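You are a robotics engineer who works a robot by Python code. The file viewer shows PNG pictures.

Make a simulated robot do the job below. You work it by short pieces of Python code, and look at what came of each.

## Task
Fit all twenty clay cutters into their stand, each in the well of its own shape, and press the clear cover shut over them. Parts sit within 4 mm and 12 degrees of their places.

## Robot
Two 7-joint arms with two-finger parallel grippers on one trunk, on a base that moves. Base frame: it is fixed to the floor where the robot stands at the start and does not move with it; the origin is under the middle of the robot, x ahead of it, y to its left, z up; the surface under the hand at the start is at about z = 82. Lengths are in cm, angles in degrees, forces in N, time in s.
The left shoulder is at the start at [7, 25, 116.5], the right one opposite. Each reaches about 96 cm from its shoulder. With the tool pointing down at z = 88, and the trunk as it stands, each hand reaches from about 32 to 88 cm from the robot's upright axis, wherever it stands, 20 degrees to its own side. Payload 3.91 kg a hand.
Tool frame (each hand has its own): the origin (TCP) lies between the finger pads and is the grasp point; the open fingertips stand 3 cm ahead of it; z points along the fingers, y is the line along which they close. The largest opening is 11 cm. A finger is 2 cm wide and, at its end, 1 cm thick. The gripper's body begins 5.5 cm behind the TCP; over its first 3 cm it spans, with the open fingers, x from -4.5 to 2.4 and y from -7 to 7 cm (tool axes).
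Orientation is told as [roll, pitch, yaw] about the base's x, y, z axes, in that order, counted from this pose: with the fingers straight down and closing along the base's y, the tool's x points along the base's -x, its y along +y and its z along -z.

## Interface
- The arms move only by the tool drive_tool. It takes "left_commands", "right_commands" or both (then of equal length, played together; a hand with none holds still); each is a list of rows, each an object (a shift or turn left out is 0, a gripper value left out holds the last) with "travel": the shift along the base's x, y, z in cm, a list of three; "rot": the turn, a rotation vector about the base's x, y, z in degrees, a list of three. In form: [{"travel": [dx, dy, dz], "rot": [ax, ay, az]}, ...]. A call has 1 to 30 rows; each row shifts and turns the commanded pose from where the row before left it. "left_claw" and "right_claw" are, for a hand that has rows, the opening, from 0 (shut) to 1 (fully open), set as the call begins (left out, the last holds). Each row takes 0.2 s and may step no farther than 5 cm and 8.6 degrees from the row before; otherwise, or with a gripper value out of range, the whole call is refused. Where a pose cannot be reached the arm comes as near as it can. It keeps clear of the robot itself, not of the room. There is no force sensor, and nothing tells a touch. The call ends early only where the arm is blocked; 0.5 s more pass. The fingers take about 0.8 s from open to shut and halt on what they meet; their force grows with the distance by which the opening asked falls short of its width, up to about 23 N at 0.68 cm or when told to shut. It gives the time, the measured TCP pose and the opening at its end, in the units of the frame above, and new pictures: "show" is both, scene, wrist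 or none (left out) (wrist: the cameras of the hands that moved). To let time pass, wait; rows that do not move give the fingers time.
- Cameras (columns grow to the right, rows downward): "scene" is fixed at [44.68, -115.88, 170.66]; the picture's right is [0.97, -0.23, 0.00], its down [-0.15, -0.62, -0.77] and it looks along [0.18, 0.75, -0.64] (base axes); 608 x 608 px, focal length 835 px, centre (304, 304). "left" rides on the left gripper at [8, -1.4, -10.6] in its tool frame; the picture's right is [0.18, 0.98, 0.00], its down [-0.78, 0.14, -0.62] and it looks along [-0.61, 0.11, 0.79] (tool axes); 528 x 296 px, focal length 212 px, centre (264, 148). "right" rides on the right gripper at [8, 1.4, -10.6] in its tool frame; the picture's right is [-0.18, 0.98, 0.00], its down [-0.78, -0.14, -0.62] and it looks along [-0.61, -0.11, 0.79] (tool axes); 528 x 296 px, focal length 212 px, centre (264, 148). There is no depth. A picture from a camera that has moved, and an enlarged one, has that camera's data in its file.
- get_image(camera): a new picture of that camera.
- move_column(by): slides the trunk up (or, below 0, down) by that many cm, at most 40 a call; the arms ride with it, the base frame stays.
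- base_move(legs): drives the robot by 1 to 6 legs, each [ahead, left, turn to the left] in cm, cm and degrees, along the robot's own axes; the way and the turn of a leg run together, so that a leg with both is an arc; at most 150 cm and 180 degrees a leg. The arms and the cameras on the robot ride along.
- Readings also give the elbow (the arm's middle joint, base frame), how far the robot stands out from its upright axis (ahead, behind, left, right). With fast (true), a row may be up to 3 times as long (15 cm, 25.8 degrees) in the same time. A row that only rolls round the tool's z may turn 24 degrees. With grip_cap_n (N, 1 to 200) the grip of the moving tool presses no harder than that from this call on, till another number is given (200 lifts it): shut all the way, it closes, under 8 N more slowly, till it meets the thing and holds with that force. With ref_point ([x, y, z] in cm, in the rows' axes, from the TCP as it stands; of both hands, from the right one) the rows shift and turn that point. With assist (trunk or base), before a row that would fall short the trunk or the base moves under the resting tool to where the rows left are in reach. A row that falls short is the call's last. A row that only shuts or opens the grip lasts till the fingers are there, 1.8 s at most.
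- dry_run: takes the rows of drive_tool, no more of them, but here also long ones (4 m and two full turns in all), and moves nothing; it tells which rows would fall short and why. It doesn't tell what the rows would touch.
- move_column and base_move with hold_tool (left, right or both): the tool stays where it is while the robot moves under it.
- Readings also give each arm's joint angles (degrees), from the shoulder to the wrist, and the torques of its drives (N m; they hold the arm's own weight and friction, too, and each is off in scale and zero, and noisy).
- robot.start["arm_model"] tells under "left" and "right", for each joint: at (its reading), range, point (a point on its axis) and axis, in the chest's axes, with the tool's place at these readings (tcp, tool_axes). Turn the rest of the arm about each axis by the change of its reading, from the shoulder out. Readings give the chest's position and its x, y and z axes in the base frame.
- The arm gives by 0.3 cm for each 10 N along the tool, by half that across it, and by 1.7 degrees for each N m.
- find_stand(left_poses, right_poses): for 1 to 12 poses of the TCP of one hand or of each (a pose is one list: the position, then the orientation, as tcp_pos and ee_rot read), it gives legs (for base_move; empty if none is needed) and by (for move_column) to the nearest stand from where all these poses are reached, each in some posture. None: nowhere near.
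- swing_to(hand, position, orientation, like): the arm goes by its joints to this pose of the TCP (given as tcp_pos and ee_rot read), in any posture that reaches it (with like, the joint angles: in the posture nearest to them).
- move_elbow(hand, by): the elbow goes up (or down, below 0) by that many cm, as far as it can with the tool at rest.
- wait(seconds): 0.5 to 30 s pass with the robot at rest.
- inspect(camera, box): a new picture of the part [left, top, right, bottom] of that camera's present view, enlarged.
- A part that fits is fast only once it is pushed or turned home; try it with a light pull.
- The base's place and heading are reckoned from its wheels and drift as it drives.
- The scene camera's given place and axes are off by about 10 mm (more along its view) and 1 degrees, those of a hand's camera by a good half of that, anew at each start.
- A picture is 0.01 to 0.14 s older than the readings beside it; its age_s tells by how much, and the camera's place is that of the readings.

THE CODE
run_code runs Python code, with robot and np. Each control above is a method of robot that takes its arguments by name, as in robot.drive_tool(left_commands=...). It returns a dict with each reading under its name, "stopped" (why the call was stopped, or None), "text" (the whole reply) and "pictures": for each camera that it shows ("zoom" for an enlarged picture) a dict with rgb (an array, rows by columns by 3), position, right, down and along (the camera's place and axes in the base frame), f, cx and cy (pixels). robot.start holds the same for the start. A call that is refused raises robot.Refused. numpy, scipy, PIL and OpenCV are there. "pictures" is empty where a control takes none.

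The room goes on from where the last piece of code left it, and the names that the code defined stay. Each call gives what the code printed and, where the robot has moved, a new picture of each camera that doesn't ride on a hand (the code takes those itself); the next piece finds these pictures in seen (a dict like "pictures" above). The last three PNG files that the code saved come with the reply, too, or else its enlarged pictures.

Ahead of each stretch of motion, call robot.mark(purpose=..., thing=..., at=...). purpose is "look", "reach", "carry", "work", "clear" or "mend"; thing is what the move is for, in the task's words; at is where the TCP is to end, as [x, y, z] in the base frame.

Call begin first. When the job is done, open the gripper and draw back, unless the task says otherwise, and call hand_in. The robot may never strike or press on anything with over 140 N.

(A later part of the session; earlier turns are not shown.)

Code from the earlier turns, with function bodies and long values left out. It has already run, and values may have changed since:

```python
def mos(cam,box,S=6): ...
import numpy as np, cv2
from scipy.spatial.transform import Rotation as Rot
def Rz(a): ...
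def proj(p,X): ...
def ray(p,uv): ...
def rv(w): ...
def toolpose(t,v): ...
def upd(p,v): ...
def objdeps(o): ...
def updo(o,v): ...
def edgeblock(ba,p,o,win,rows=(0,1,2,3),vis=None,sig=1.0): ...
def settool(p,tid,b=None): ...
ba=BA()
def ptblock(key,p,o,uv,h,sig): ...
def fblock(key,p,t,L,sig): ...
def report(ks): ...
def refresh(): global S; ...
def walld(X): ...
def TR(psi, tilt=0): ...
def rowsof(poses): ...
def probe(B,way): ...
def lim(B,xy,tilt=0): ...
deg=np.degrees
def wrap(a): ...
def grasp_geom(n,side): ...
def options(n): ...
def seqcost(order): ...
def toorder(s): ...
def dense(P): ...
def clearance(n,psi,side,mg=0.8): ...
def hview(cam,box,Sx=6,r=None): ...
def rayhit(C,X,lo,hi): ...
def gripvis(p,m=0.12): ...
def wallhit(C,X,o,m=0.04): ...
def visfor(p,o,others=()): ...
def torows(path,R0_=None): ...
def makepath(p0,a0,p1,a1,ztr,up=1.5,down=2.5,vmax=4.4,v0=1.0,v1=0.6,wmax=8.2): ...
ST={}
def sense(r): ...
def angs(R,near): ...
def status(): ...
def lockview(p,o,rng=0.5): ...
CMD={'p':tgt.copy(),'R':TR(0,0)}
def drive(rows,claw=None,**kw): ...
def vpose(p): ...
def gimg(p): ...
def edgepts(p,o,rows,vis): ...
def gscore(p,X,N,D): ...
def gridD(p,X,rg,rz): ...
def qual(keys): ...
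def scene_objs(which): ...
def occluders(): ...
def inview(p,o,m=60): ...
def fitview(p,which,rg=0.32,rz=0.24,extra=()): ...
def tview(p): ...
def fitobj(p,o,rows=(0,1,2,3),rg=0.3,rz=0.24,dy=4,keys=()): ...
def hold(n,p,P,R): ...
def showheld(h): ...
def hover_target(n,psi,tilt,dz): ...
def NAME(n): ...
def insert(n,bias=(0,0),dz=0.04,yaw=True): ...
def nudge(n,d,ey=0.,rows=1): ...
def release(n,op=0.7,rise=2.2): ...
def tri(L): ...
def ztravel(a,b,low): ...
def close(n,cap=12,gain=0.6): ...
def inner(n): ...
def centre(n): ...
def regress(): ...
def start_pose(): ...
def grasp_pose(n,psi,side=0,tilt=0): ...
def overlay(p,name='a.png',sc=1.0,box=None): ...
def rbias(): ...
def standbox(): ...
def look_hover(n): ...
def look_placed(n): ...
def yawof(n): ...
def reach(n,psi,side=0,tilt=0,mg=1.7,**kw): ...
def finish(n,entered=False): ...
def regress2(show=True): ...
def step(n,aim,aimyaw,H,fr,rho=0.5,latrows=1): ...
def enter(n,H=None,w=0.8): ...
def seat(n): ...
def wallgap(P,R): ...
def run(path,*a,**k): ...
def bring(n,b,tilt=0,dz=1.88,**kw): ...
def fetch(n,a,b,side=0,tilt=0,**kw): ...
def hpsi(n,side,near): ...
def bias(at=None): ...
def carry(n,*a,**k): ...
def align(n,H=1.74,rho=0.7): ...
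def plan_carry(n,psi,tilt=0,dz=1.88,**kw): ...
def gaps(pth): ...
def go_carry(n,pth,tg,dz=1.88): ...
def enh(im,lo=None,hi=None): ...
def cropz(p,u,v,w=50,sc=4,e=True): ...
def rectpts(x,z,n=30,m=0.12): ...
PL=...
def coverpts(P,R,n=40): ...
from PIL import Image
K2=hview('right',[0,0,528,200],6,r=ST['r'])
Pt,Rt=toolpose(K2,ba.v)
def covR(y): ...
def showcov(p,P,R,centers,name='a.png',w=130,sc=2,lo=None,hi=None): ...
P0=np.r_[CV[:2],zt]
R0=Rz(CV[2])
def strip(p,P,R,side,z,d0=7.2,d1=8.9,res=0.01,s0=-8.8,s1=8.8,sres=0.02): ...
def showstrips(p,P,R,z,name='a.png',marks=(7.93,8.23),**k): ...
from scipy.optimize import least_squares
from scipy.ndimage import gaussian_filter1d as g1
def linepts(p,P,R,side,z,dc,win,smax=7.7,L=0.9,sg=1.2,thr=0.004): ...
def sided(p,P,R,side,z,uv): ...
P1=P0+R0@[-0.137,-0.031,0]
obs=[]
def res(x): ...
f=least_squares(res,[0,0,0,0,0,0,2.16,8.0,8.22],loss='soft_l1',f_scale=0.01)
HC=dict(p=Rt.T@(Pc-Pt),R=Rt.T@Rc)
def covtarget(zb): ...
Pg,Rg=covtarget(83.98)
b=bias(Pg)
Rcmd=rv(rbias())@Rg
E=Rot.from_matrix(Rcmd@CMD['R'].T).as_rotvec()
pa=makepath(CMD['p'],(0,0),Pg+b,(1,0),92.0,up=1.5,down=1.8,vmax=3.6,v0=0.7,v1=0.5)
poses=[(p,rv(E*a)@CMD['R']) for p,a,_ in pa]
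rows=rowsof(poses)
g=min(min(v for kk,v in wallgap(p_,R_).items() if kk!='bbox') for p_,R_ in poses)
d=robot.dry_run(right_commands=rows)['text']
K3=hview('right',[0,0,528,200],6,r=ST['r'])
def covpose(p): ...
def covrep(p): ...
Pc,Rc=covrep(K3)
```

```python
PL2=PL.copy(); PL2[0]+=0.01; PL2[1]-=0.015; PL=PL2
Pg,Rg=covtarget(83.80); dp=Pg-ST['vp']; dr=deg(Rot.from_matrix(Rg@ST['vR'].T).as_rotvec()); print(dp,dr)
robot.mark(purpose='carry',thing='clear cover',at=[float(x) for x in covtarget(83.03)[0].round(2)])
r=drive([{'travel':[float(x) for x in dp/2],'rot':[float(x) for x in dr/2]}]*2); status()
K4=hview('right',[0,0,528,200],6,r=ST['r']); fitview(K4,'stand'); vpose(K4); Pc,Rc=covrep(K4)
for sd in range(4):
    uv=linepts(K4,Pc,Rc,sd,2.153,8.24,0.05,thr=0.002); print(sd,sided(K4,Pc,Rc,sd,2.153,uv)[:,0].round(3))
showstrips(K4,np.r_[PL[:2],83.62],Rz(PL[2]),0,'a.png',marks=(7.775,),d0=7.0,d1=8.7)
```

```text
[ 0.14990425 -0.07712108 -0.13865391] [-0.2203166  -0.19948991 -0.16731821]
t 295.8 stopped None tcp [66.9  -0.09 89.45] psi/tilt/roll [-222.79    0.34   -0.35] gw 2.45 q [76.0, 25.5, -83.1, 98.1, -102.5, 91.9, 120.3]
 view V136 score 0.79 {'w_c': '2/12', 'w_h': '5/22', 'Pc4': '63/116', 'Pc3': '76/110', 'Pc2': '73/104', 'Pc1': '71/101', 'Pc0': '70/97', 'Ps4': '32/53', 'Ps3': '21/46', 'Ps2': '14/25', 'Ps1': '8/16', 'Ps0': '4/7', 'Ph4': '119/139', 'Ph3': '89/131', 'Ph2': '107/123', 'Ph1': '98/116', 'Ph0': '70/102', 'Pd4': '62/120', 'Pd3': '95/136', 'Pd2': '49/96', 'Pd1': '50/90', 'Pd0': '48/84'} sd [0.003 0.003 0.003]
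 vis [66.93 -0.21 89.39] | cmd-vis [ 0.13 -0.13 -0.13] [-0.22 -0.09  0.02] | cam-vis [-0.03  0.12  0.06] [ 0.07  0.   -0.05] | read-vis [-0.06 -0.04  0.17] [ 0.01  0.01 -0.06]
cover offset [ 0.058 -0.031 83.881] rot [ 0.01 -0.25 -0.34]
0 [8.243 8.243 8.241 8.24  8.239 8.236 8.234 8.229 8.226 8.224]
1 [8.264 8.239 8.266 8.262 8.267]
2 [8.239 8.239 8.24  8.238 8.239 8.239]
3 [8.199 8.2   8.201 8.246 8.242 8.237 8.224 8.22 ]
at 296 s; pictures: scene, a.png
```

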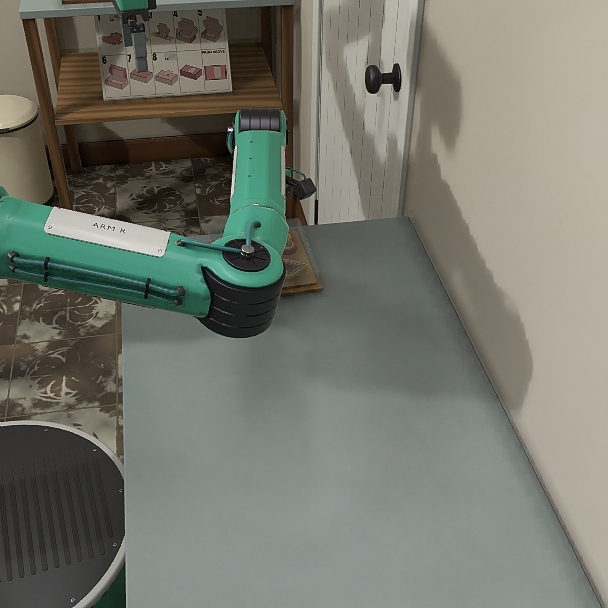

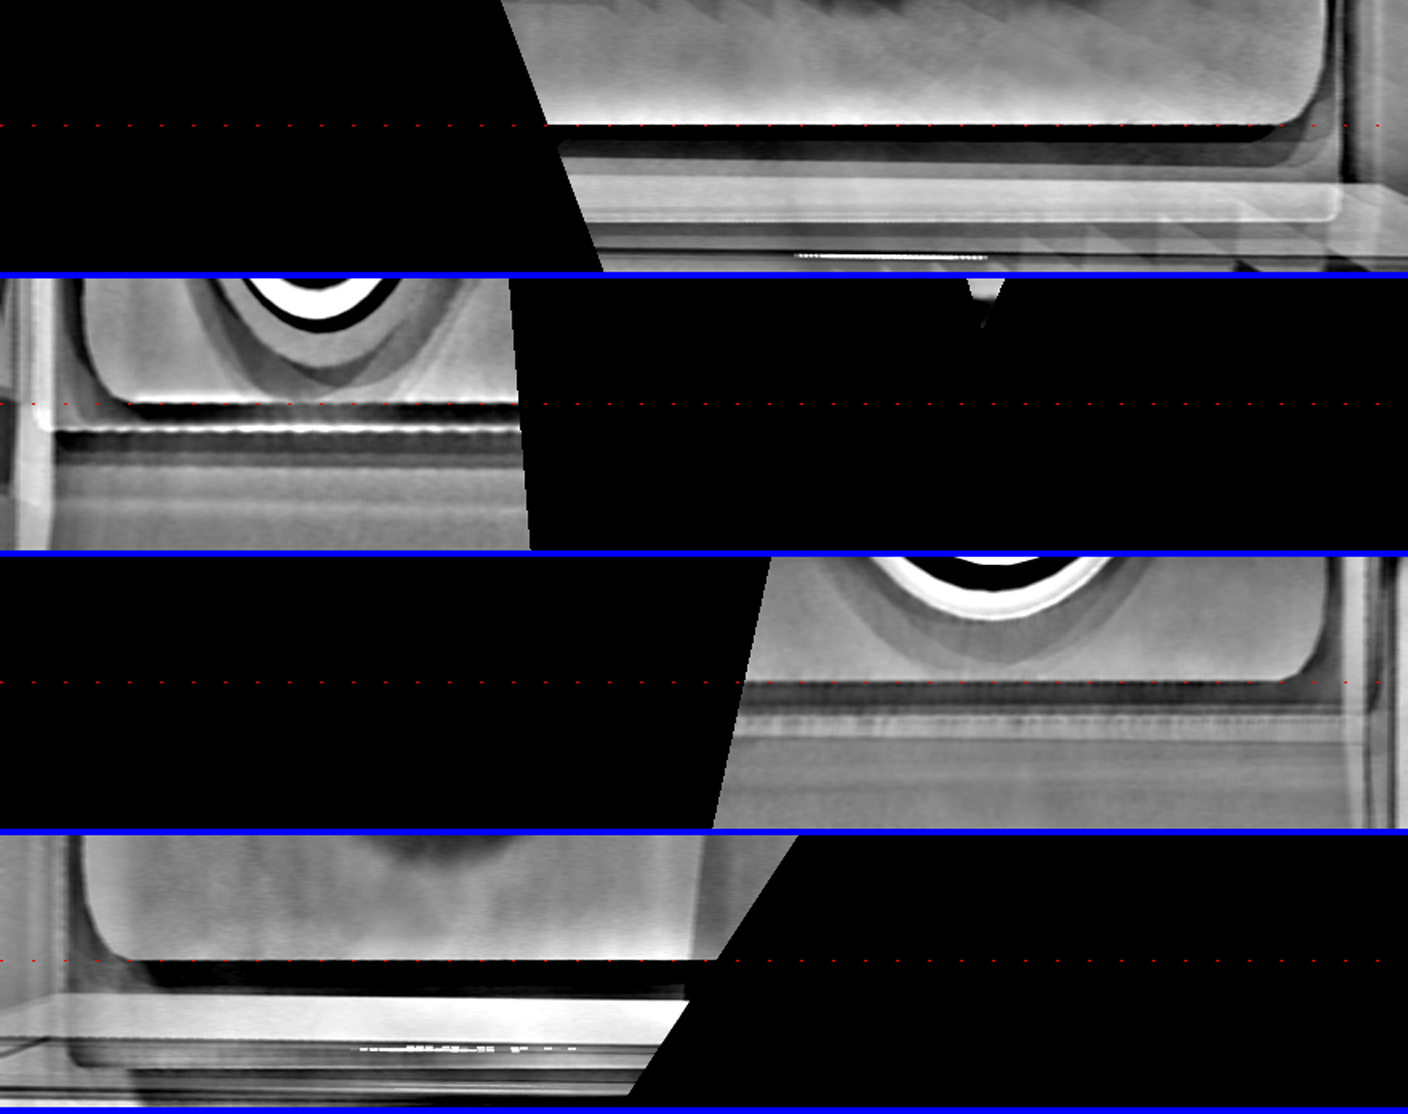

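```python
rows=[{'travel':[-0.02,0.01,-0.22],'rot':[0,0.06,0.08]}]*2+[{'travel':[0,0,-0.22]}]*2
r=drive(rows); status()
K5=hview('right',[0,0,528,200],6,r=ST['r']); fitview(K5,'stand'); vpose(K5); Pc,Rc=covrep(K5)
for sd in range(4):
    uv=linepts(K5,Pc,Rc,sd,2.153,8.24,0.05,thr=0.002); print(sd,sided(K5,Pc,Rc,sd,2.153,uv)[:,0].round(3))
showstrips(K5,Pc,Rc,2.153,'a.png',marks=(8.24,))
Image.fromarray(cv2.resize(K5['rgb'],None,fx=0.5,fy=0.5,interpolation=cv2.INTER_AREA)).save('b.png')
print(ST['r']['right_joint torques'])
```

```text
t 297.0 stopped None tcp [66.93 -0.16 88.59] psi/tilt/roll [-222.32    0.46   -0.13] gw 2.45 q [75.4, 25.3, -83.5, 97.5, -102.9, 91.4, 119.5]
 view V137 score 0.76 {'w_c': '2/9', 'w_h': '4/23', 'Pc4': '65/119', 'Pc3': '76/106', 'Pc2': '60/101', 'Pc1': '64/100', 'Pc0': '63/96', 'Ps4': '9/23', 'Ps3': '10/25', 'Ps2': '12/23', 'Ps1': '11/18', 'Ps0': '3/7', 'Ph4': '117/138', 'Ph3': '90/127', 'Ph2': '101/120', 'Ph1': '87/112', 'Ph0': '73/101', 'Pd4': '65/129', 'Pd3': '89/133', 'Pd2': '46/97', 'Pd1': '43/90', 'Pd0': '47/84'} sd [0.003 0.002 0.002]
 vis [66.96 -0.16 88.56] | cmd-vis [ 0.07 -0.16 -0.18] [-0.21 -0.18 -0.31] | cam-vis [-0.03  0.    0.03] [ 0.01  0.04 -0.06] | read-vis [-0.04  0.01  0.  ] [ 0.02 -0.06 -0.15]
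cover offset [ 0.066  0.017 83.049] rot [-0.01 -0.04  0.14]
0 [8.235 8.235 8.234 8.233 8.233 8.23  8.226 8.222 8.22  8.219]
1 [8.234 8.272 8.273 8.257 8.263]
2 [8.255 8.255 8.253 8.249 8.249 8.246]
3 [8.199 8.199 8.196 8.198 8.199 8.267 8.267 8.267]
[15.61, 1.76, 6.16, 1.37, -0.22, -0.03, 0.21]
at 297 s; pictures: scene, a.png, b.png
```

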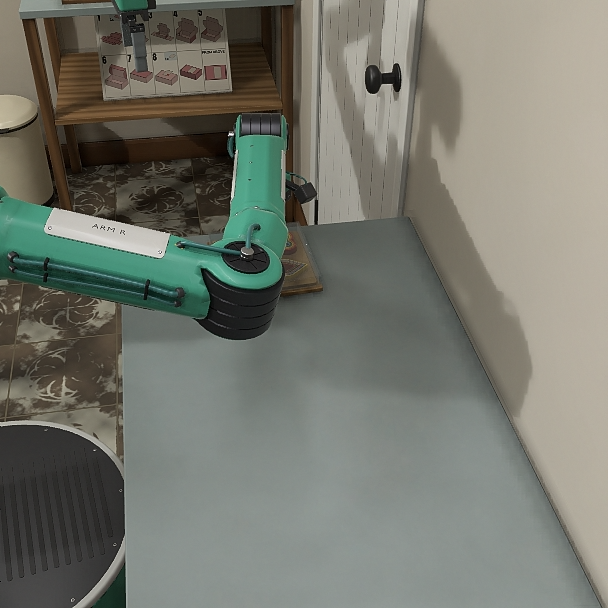

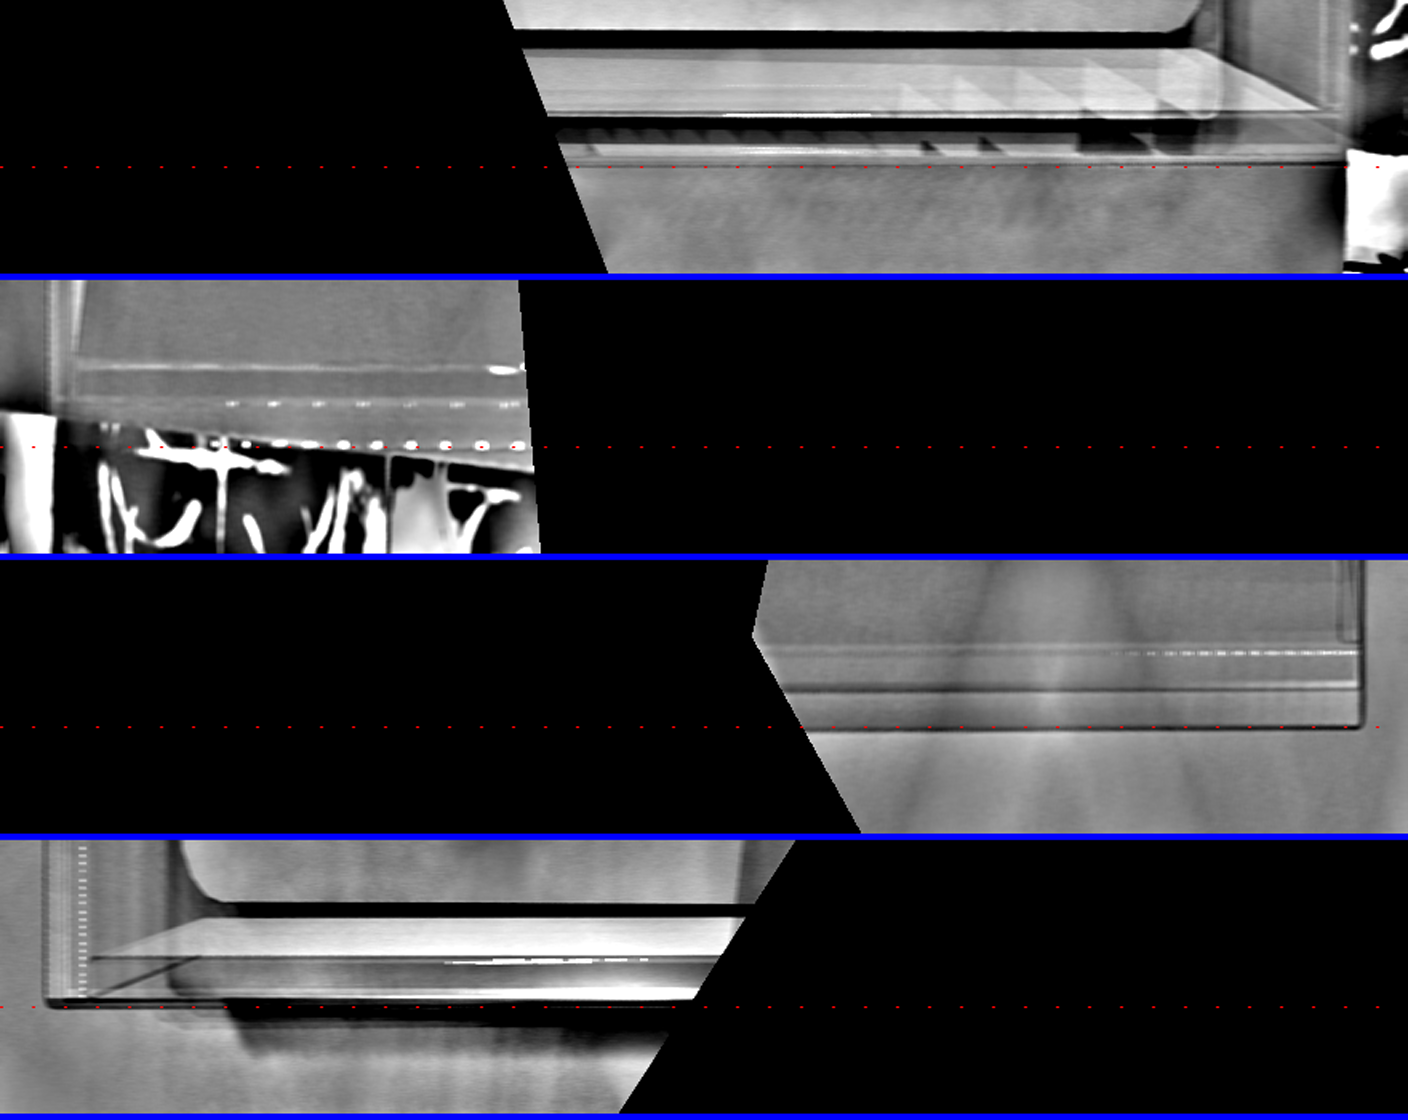

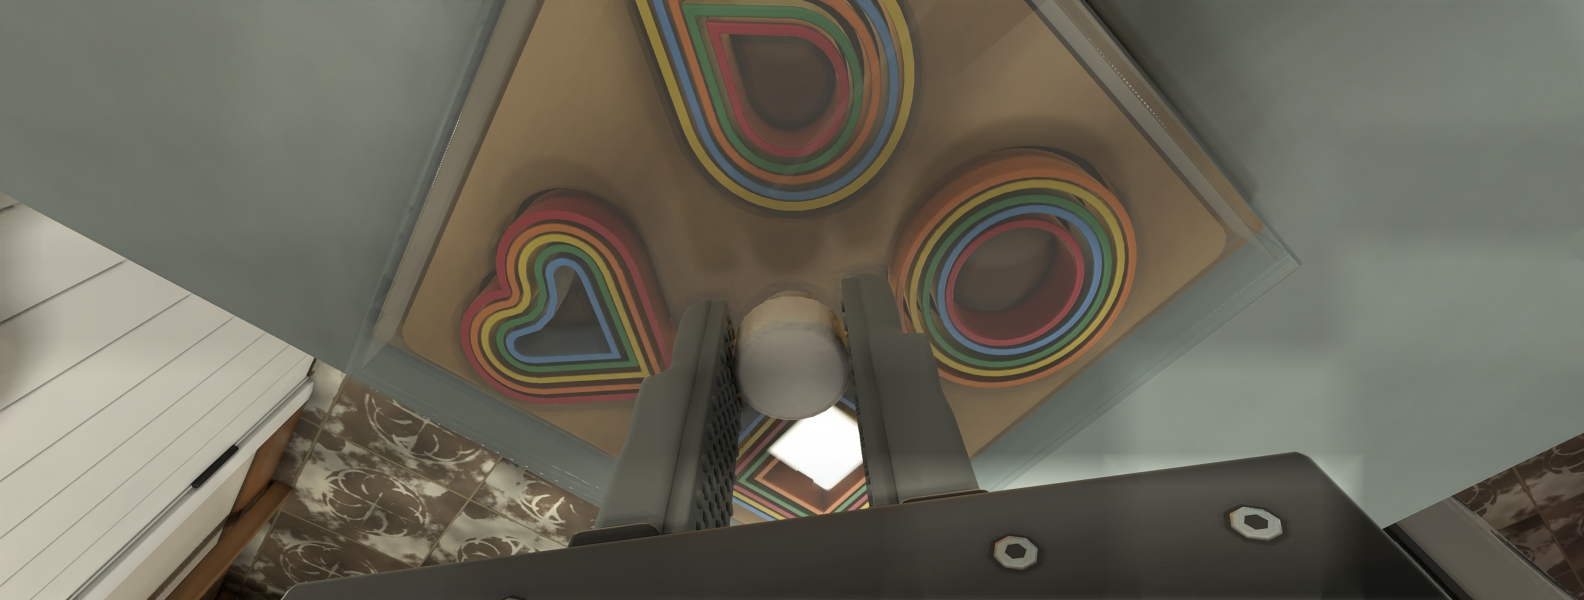

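```python
robot.mark(purpose='work',thing='clear cover',at=[66.95,-0.16,88.5])
r=drive([{'travel':[0,0,-0.27]}]*4+[{}]); status()
K6=hview('right',[0,0,528,200],6,r=ST['r']); fitview(K6,'stand'); vpose(K6); Pc,Rc=covrep(K6)
for sd in range(4):
    uv=linepts(K6,Pc,Rc,sd,2.153,8.24,0.05,thr=0.002); print(sd,sided(K6,Pc,Rc,sd,2.153,uv)[:,0].round(3))
showstrips(K6,np.r_[PL[:2],83.03],Rz(PL[2]),2.153,'a.png',marks=(8.24,))
Image.fromarray(cv2.resize(K6['rgb'],None,fx=0.5,fy=0.5,interpolation=cv2.INTER_AREA)).save('b.png')
print(ST['r']['right_joint torques'])
```

```text
t 298.1 stopped None tcp [66.91 -0.13 88.53] psi/tilt/roll [-222.46    0.36   -0.28] gw 2.48 q [75.2, 25.2, -83.6, 97.2, -103.2, 91.2, 119.5]
 view V138 score 0.78 {'w_c': '1/9', 'w_h': '2/22', 'Pc4': '59/112', 'Pc3': '74/105', 'Pc2': '68/101', 'Pc1': '62/99', 'Pc0': '70/93', 'Ps4': '9/25', 'Ps3': '11/28', 'Ps2': '10/22', 'Ps1': '7/11', 'Ps0': '3/7', 'Ph4': '119/139', 'Ph3': '89/128', 'Ph2': '102/121', 'Ph1': '91/114', 'Ph0': '71/103', 'Pd4': '68/128', 'Pd3': '92/132', 'Pd2': '46/96', 'Pd1': '46/90', 'Pd0': '47/84'} sd [0.003 0.002 0.002]
 vis [66.87 -0.15 88.47] | cmd-vis [ 0.15 -0.16 -1.17] [-0.2  -0.07 -0.14] | cam-vis [0.04 0.03 0.06] [ 0.06 -0.04 -0.04] | read-vis [0.08 0.06 0.  ] [-0.04 -0.03  0.01]
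cover offset [-0.011  0.024 82.961] rot [-0.02 -0.15 -0.02]
0 [8.238 8.237 8.189 8.192 8.191 8.214 8.214 8.213]
1 [8.241 8.256 8.239 8.254 8.252 8.251]
2 [8.26  8.26  8.259 8.258 8.258 8.257]
3 [8.206 8.204 8.231 8.231 8.23  8.274 8.273 8.272]
[8.14, 1.9, 0.3, -0.62, -0.73, -0.93, 0.09]
at 298 s; pictures: scene, a.png, b.png
```

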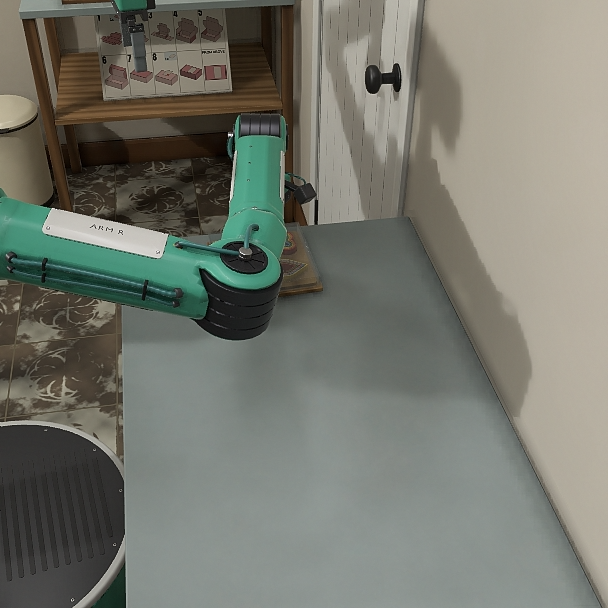

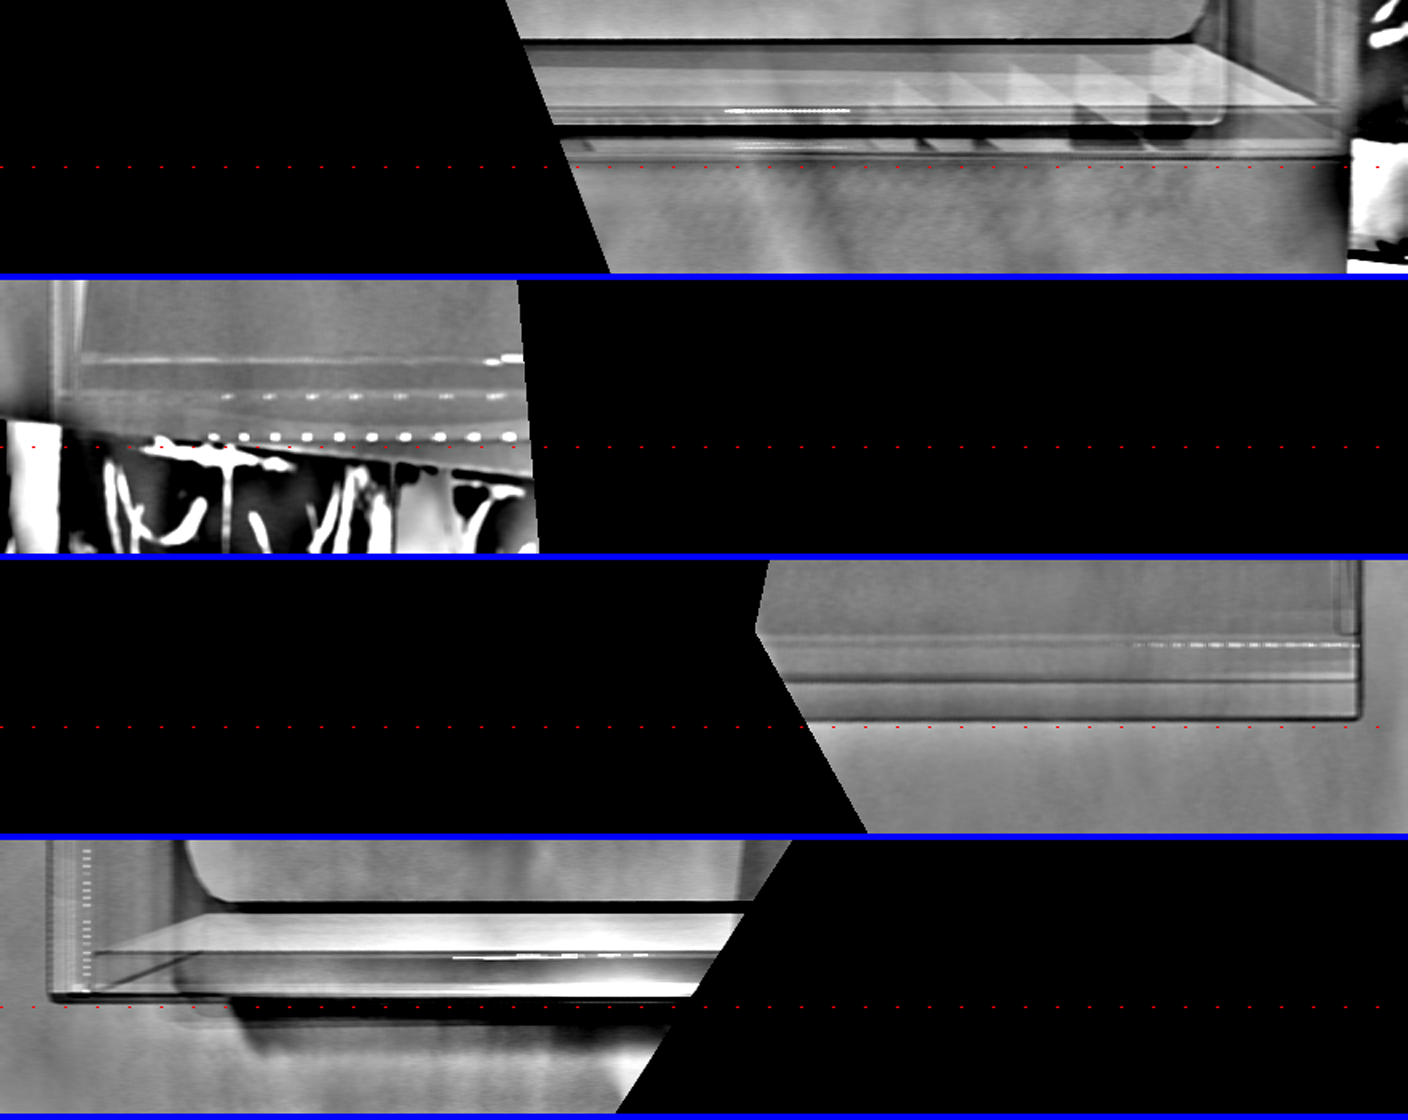

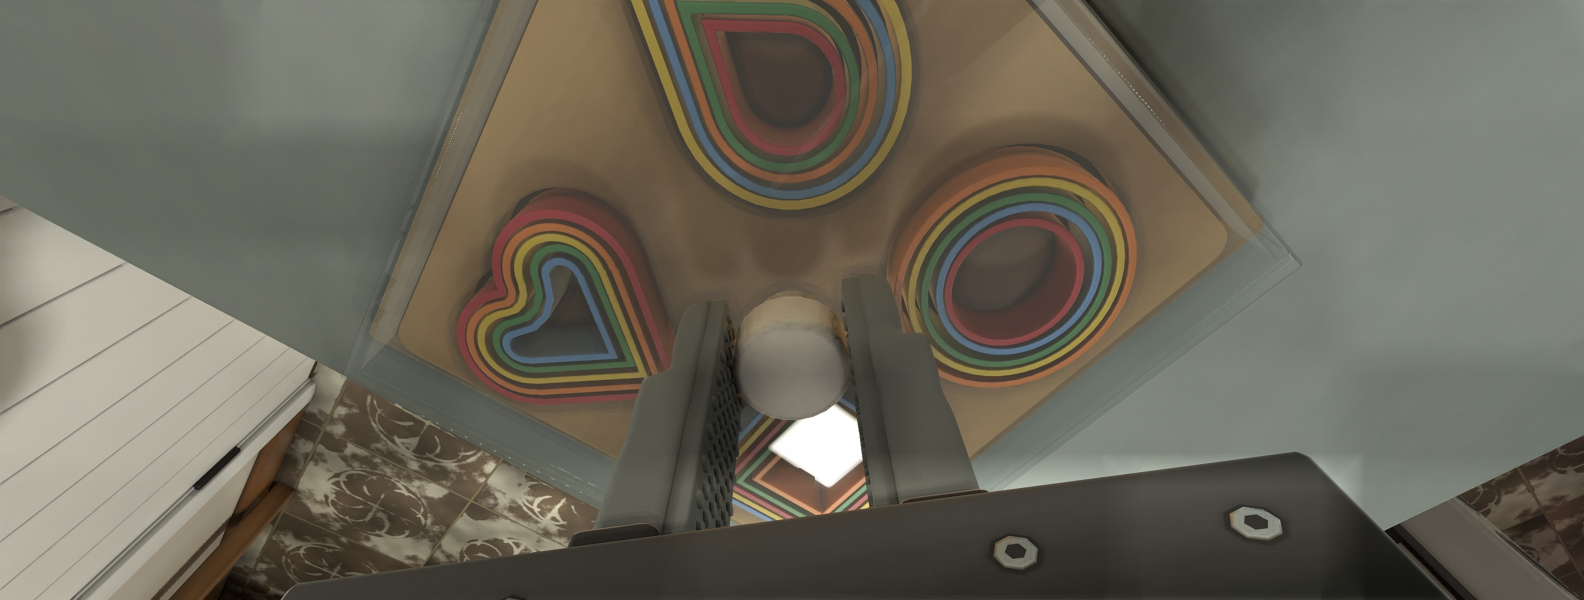

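```python
robot.mark(purpose='work',thing='clear cover',at=[66.9,-0.15,88.8])
r=drive([{'travel':[0,0,0.55]}]*2+[{'travel':[0,0,0.25]}]*2); status()
K7=hview('right',[0,0,528,200],6,r=ST['r']); fitview(K7,'stand'); vpose(K7); Pc,Rc=covrep(K7)
showstrips(K7,np.r_[PL[:2],83.03],Rz(PL[2]),2.153,'a.png',marks=(8.24,))
Image.fromarray(cv2.resize(K7['rgb'],None,fx=0.5,fy=0.5,interpolation=cv2.INTER_AREA)).save('b.png')
print(ST['r']['right_joint torques'],CMD['p'])
```

```text
t 299.3 stopped None tcp [67.15 -0.29 88.93] psi/tilt/roll [-222.49    0.33   -0.08] gw 2.48 q [75.6, 25.5, -83.3, 97.7, -102.8, 91.8, 119.7]
 view V139 score 0.55 {'w_c': '1/3', 'w_h': '0/4', 'Pc4': '15/32', 'Pc3': '21/49', 'Pc2': '19/56', 'Pc1': '18/41', 'Pc0': '23/43', 'Ps4': '7/21', 'Ps3': '3/16', 'Ps2': '0/17', 'Ps0': '1/2', 'Ph4': '38/106', 'Ph3': '41/91', 'Ph2': '52/95', 'Ph1': '41/67', 'Ph0': '25/63', 'Pd4': '4/18', 'Pd3': '13/31', 'Pd2': '17/35', 'Pd1': '22/36', 'Pd0': '10/27'} sd [0.003 0.003 0.003]
 vis [66.85 -0.3  88.71] | cmd-vis [ 0.17 -0.02  0.19] [ 0.2  -0.2  -0.07] | cam-vis [0.3  0.01 0.22] [ 0.29 -0.05  0.01] | read-vis [ 0.17 -0.01  0.25] [ 0.29 -0.09 -0.01]
cover offset [-0.039 -0.157 83.201] rot [-0.42 -0.02 -0.1 ]
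[17.33, 1.71, 8.43, 2.57, 0.13, -0.03, 0.09] [67.0237189  -0.31815225 88.89754198]
at 299 s; pictures: scene, a.png, b.png
```

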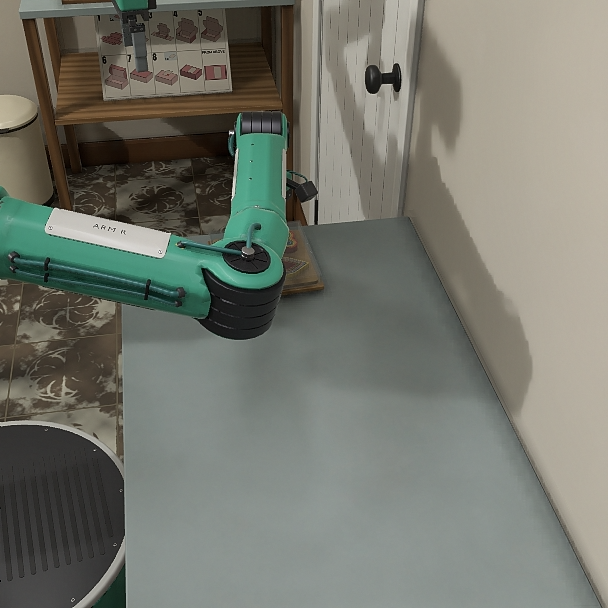

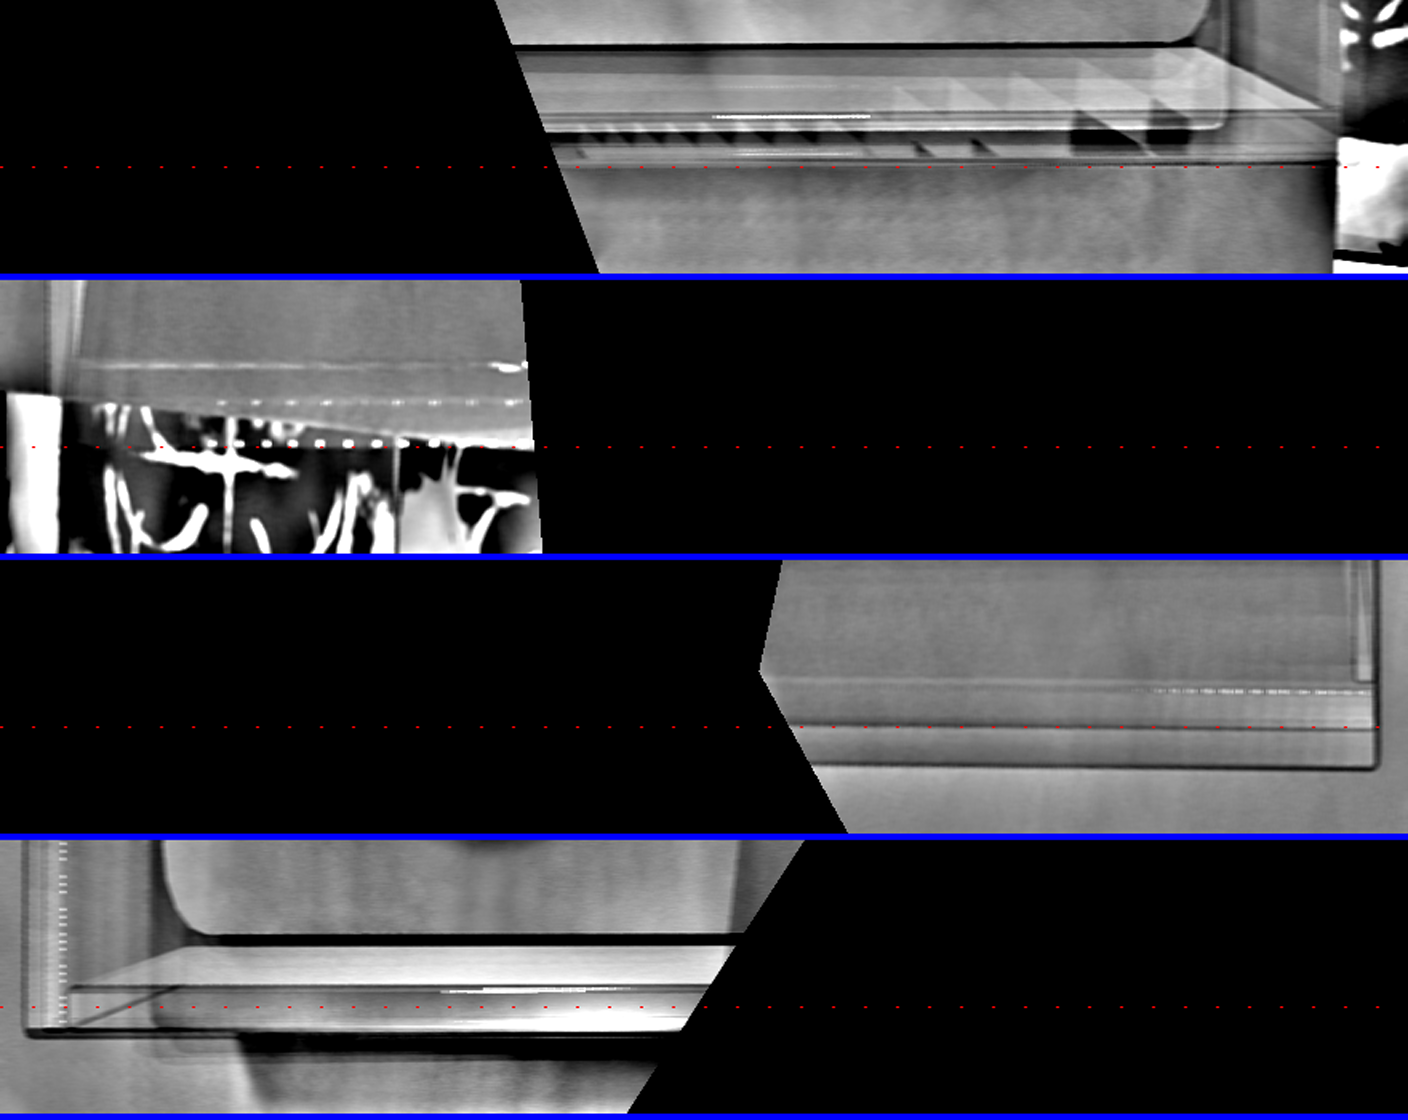

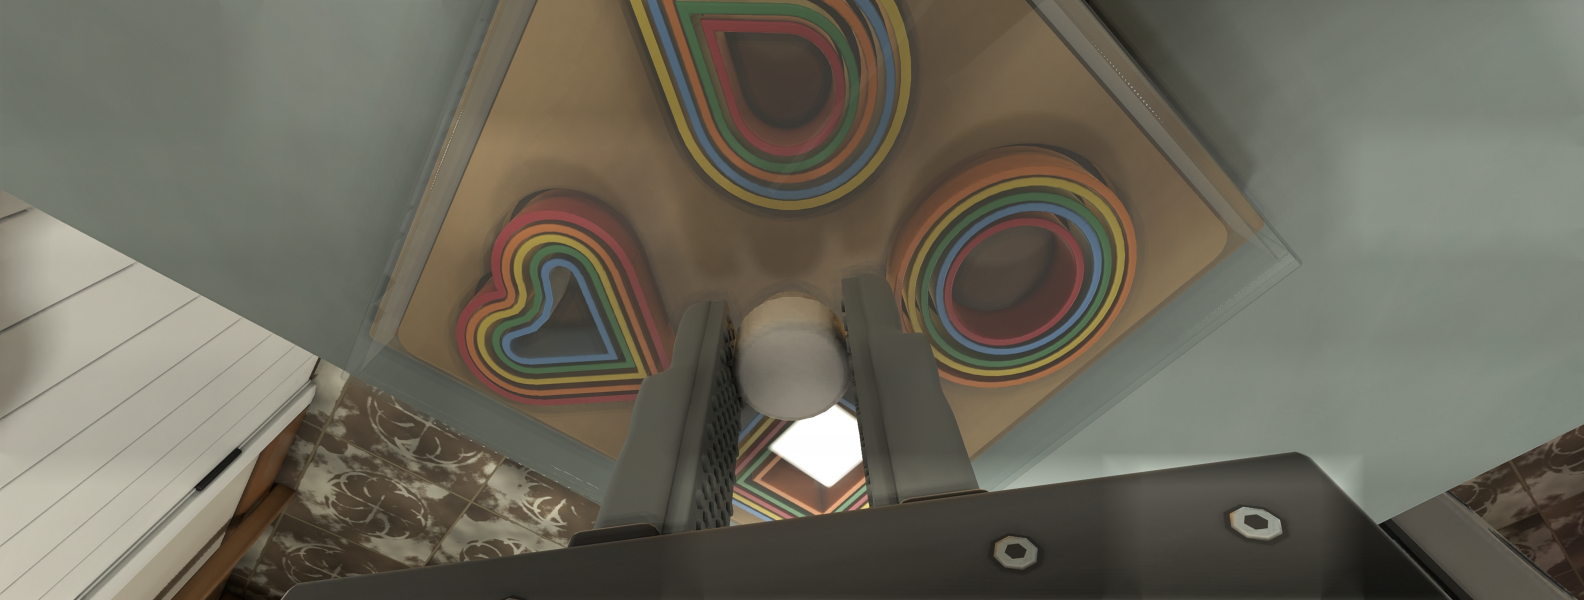

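```python
def sh(a,b,box):
    x0,y0,x1,y1=box; f=lambda p:(lambda g:g-cv2.GaussianBlur(g,(0,0),10))(p['rgb'][y0:y1,x0:x1].mean(2).astype(np.float32))
    w=cv2.createHanningWindow((x1-x0,y1-y0),cv2.CV_32F); A,B=f(a),f(b); m=30
    c=cv2.matchTemplate(B,A[m:-m,m:-m],cv2.TM_CCOEFF_NORMED); j,i=np.unravel_index(c.argmax(),c.shape); return (i-m,j-m,round(float(c.max()),2))
for nm,box in (('heart',(930,400,1280,790)),('circle',(1850,330,2260,740)),('drop',(1350,20,1800,420)),('background',(250,600,640,1000))):
    print(nm,'pressed->pulled',sh(K6,K7,box),' set down->pressed',sh(K5,K6,box))
```

```text
heart pressed->pulled (np.int64(-1), np.int64(2), 0.98)  set down->pressed (np.int64(-8), np.int64(0), 0.94)
circle pressed->pulled (np.int64(0), np.int64(-1), 0.98)  set down->pressed (np.int64(0), np.int64(-2), 0.84)
drop pressed->pulled (np.int64(-1), np.int64(1), 0.97)  set down->pressed (np.int64(-7), np.int64(-2), 0.86)
background pressed->pulled (np.int64(-1), np.int64(7), 0.81)  set down->pressed (np.int64(2), np.int64(5), 0.95)
at 299 s; pictures: none, as the robot has not moved
```

```python
robot.mark(purpose='work',thing='clear cover',at=[66.95,-0.2,88.5])
r=drive([{'travel':[-0.03,0.03,-0.25]}]*2); status()
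p0=CMD['p'].copy(); p1=np.array([47.0,-13.0,103.0])
A=p0+[0,0,3.0]; C=p0+[0,0,12.0]; t=np.linspace(0,1,200)[:,None]; P=np.vstack([np.linspace(p0,A,30),(1-t)**2*A+2*t*(1-t)*C+t*t*p1])
s=np.r_[0,np.cumsum(np.linalg.norm(np.diff(P,axis=0),axis=1))]; st=np.array([1.0,2.0,3.2,4.2,4.4,4.4,4.4,4.0,3.0,1.6]); st=np.r_[0,np.cumsum(st)]*s[-1]/st.sum()
Q=np.stack([np.interp(st,s,P[:,i]) for i in range(3)],1); rows=[{},{},{}]+[{'travel':[float(x) for x in d]} for d in np.diff(Q,axis=0)]
print(np.linalg.norm(np.diff(Q,axis=0),axis=1).round(1)); d=robot.dry_run(right_commands=rows)['text']; print(d[:300]); assert 'every row' in d
robot.mark(purpose='clear',thing='clear cover',at=[float(x) for x in p1])
r=drive(rows,8.0); status()
z=robot.inspect(camera='scene',box=[195,205,335,315])['pictures']['zoom']
Sf=mos('scene',[195,205,335,315],6); Image.fromarray(cv2.resize(Sf['rgb'],None,fx=1.6,fy=1.6,interpolation=cv2.INTER_CUBIC)).save('a.png')
Image.fromarray(robot.get_image(camera='left')['pictures']['left']['rgb']).resize((1056,592)).save('b.png')
```

```text
t 299.9 stopped None tcp [66.88 -0.2  88.53] psi/tilt/roll [-222.46    0.34   -0.18] gw 2.48 q [75.3, 25.3, -83.5, 97.7, -103.1, 91.4, 119.9]
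[1.  1.9 3.1 4.1 4.3 4.3 4.3 3.9 2.9 1.6]
every row is in reach
t 303.6 stopped None tcp [ 46.8  -12.96 103.03] psi/tilt/roll [-222.49    0.33   -0.14] gw 7.97 q [87.8, 46.9, -74.6, 140.2, -80.3, 99.6, 142.4]
at 304 s; pictures: scene, a.png, b.png
```

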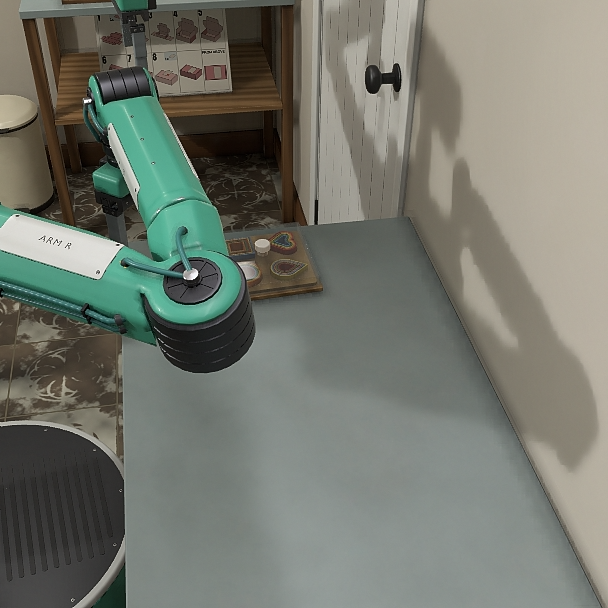

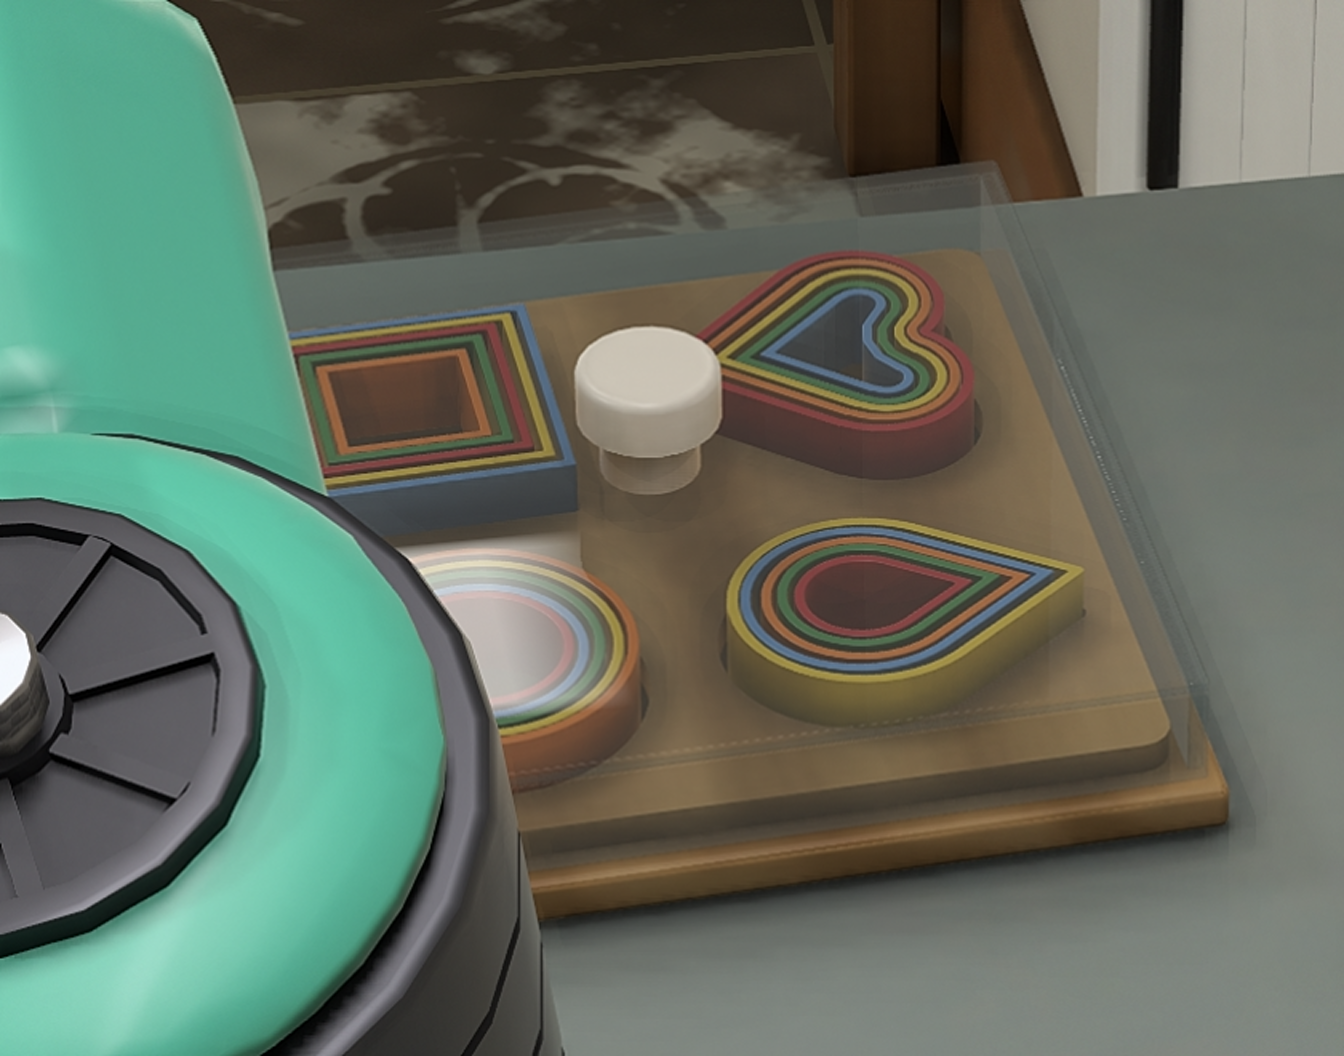

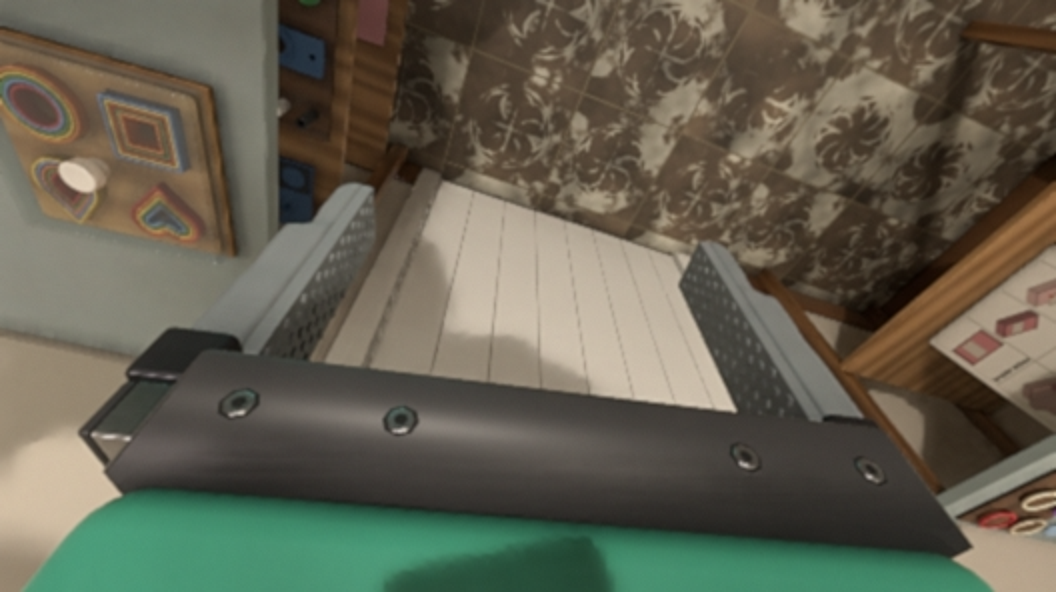

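```python
Lf=mos('left',[0,0,140,140],6); Image.fromarray(cv2.resize(Lf['rgb'],None,fx=1.4,fy=1.4,interpolation=cv2.INTER_CUBIC)).save('a.png')
```

```text
at 304 s; pictures: a.png
```

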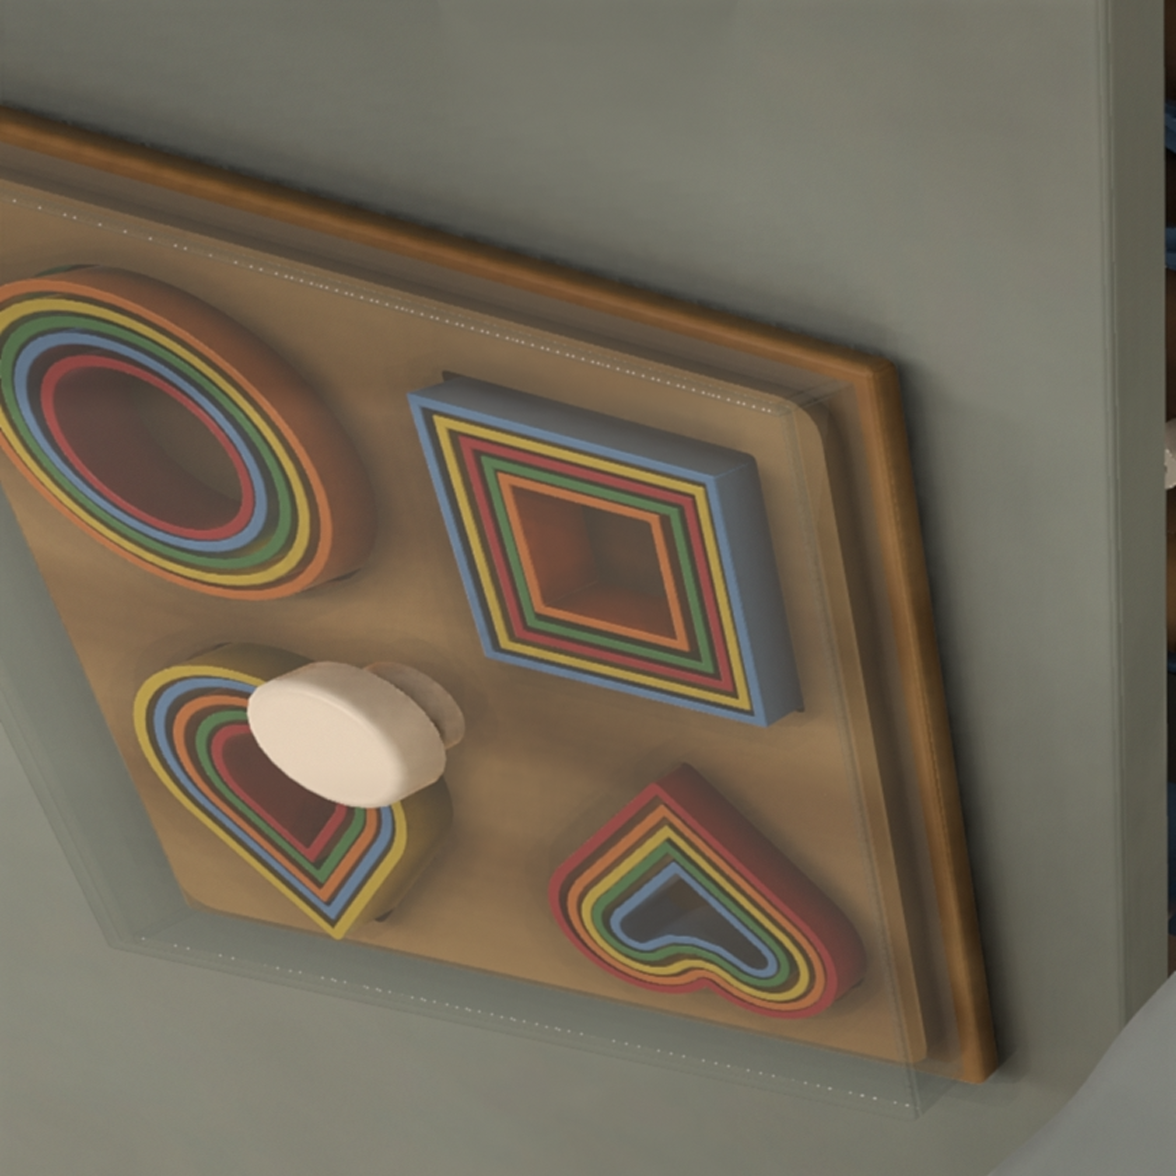

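Request:
hand_in()

```text
Handed in.
```

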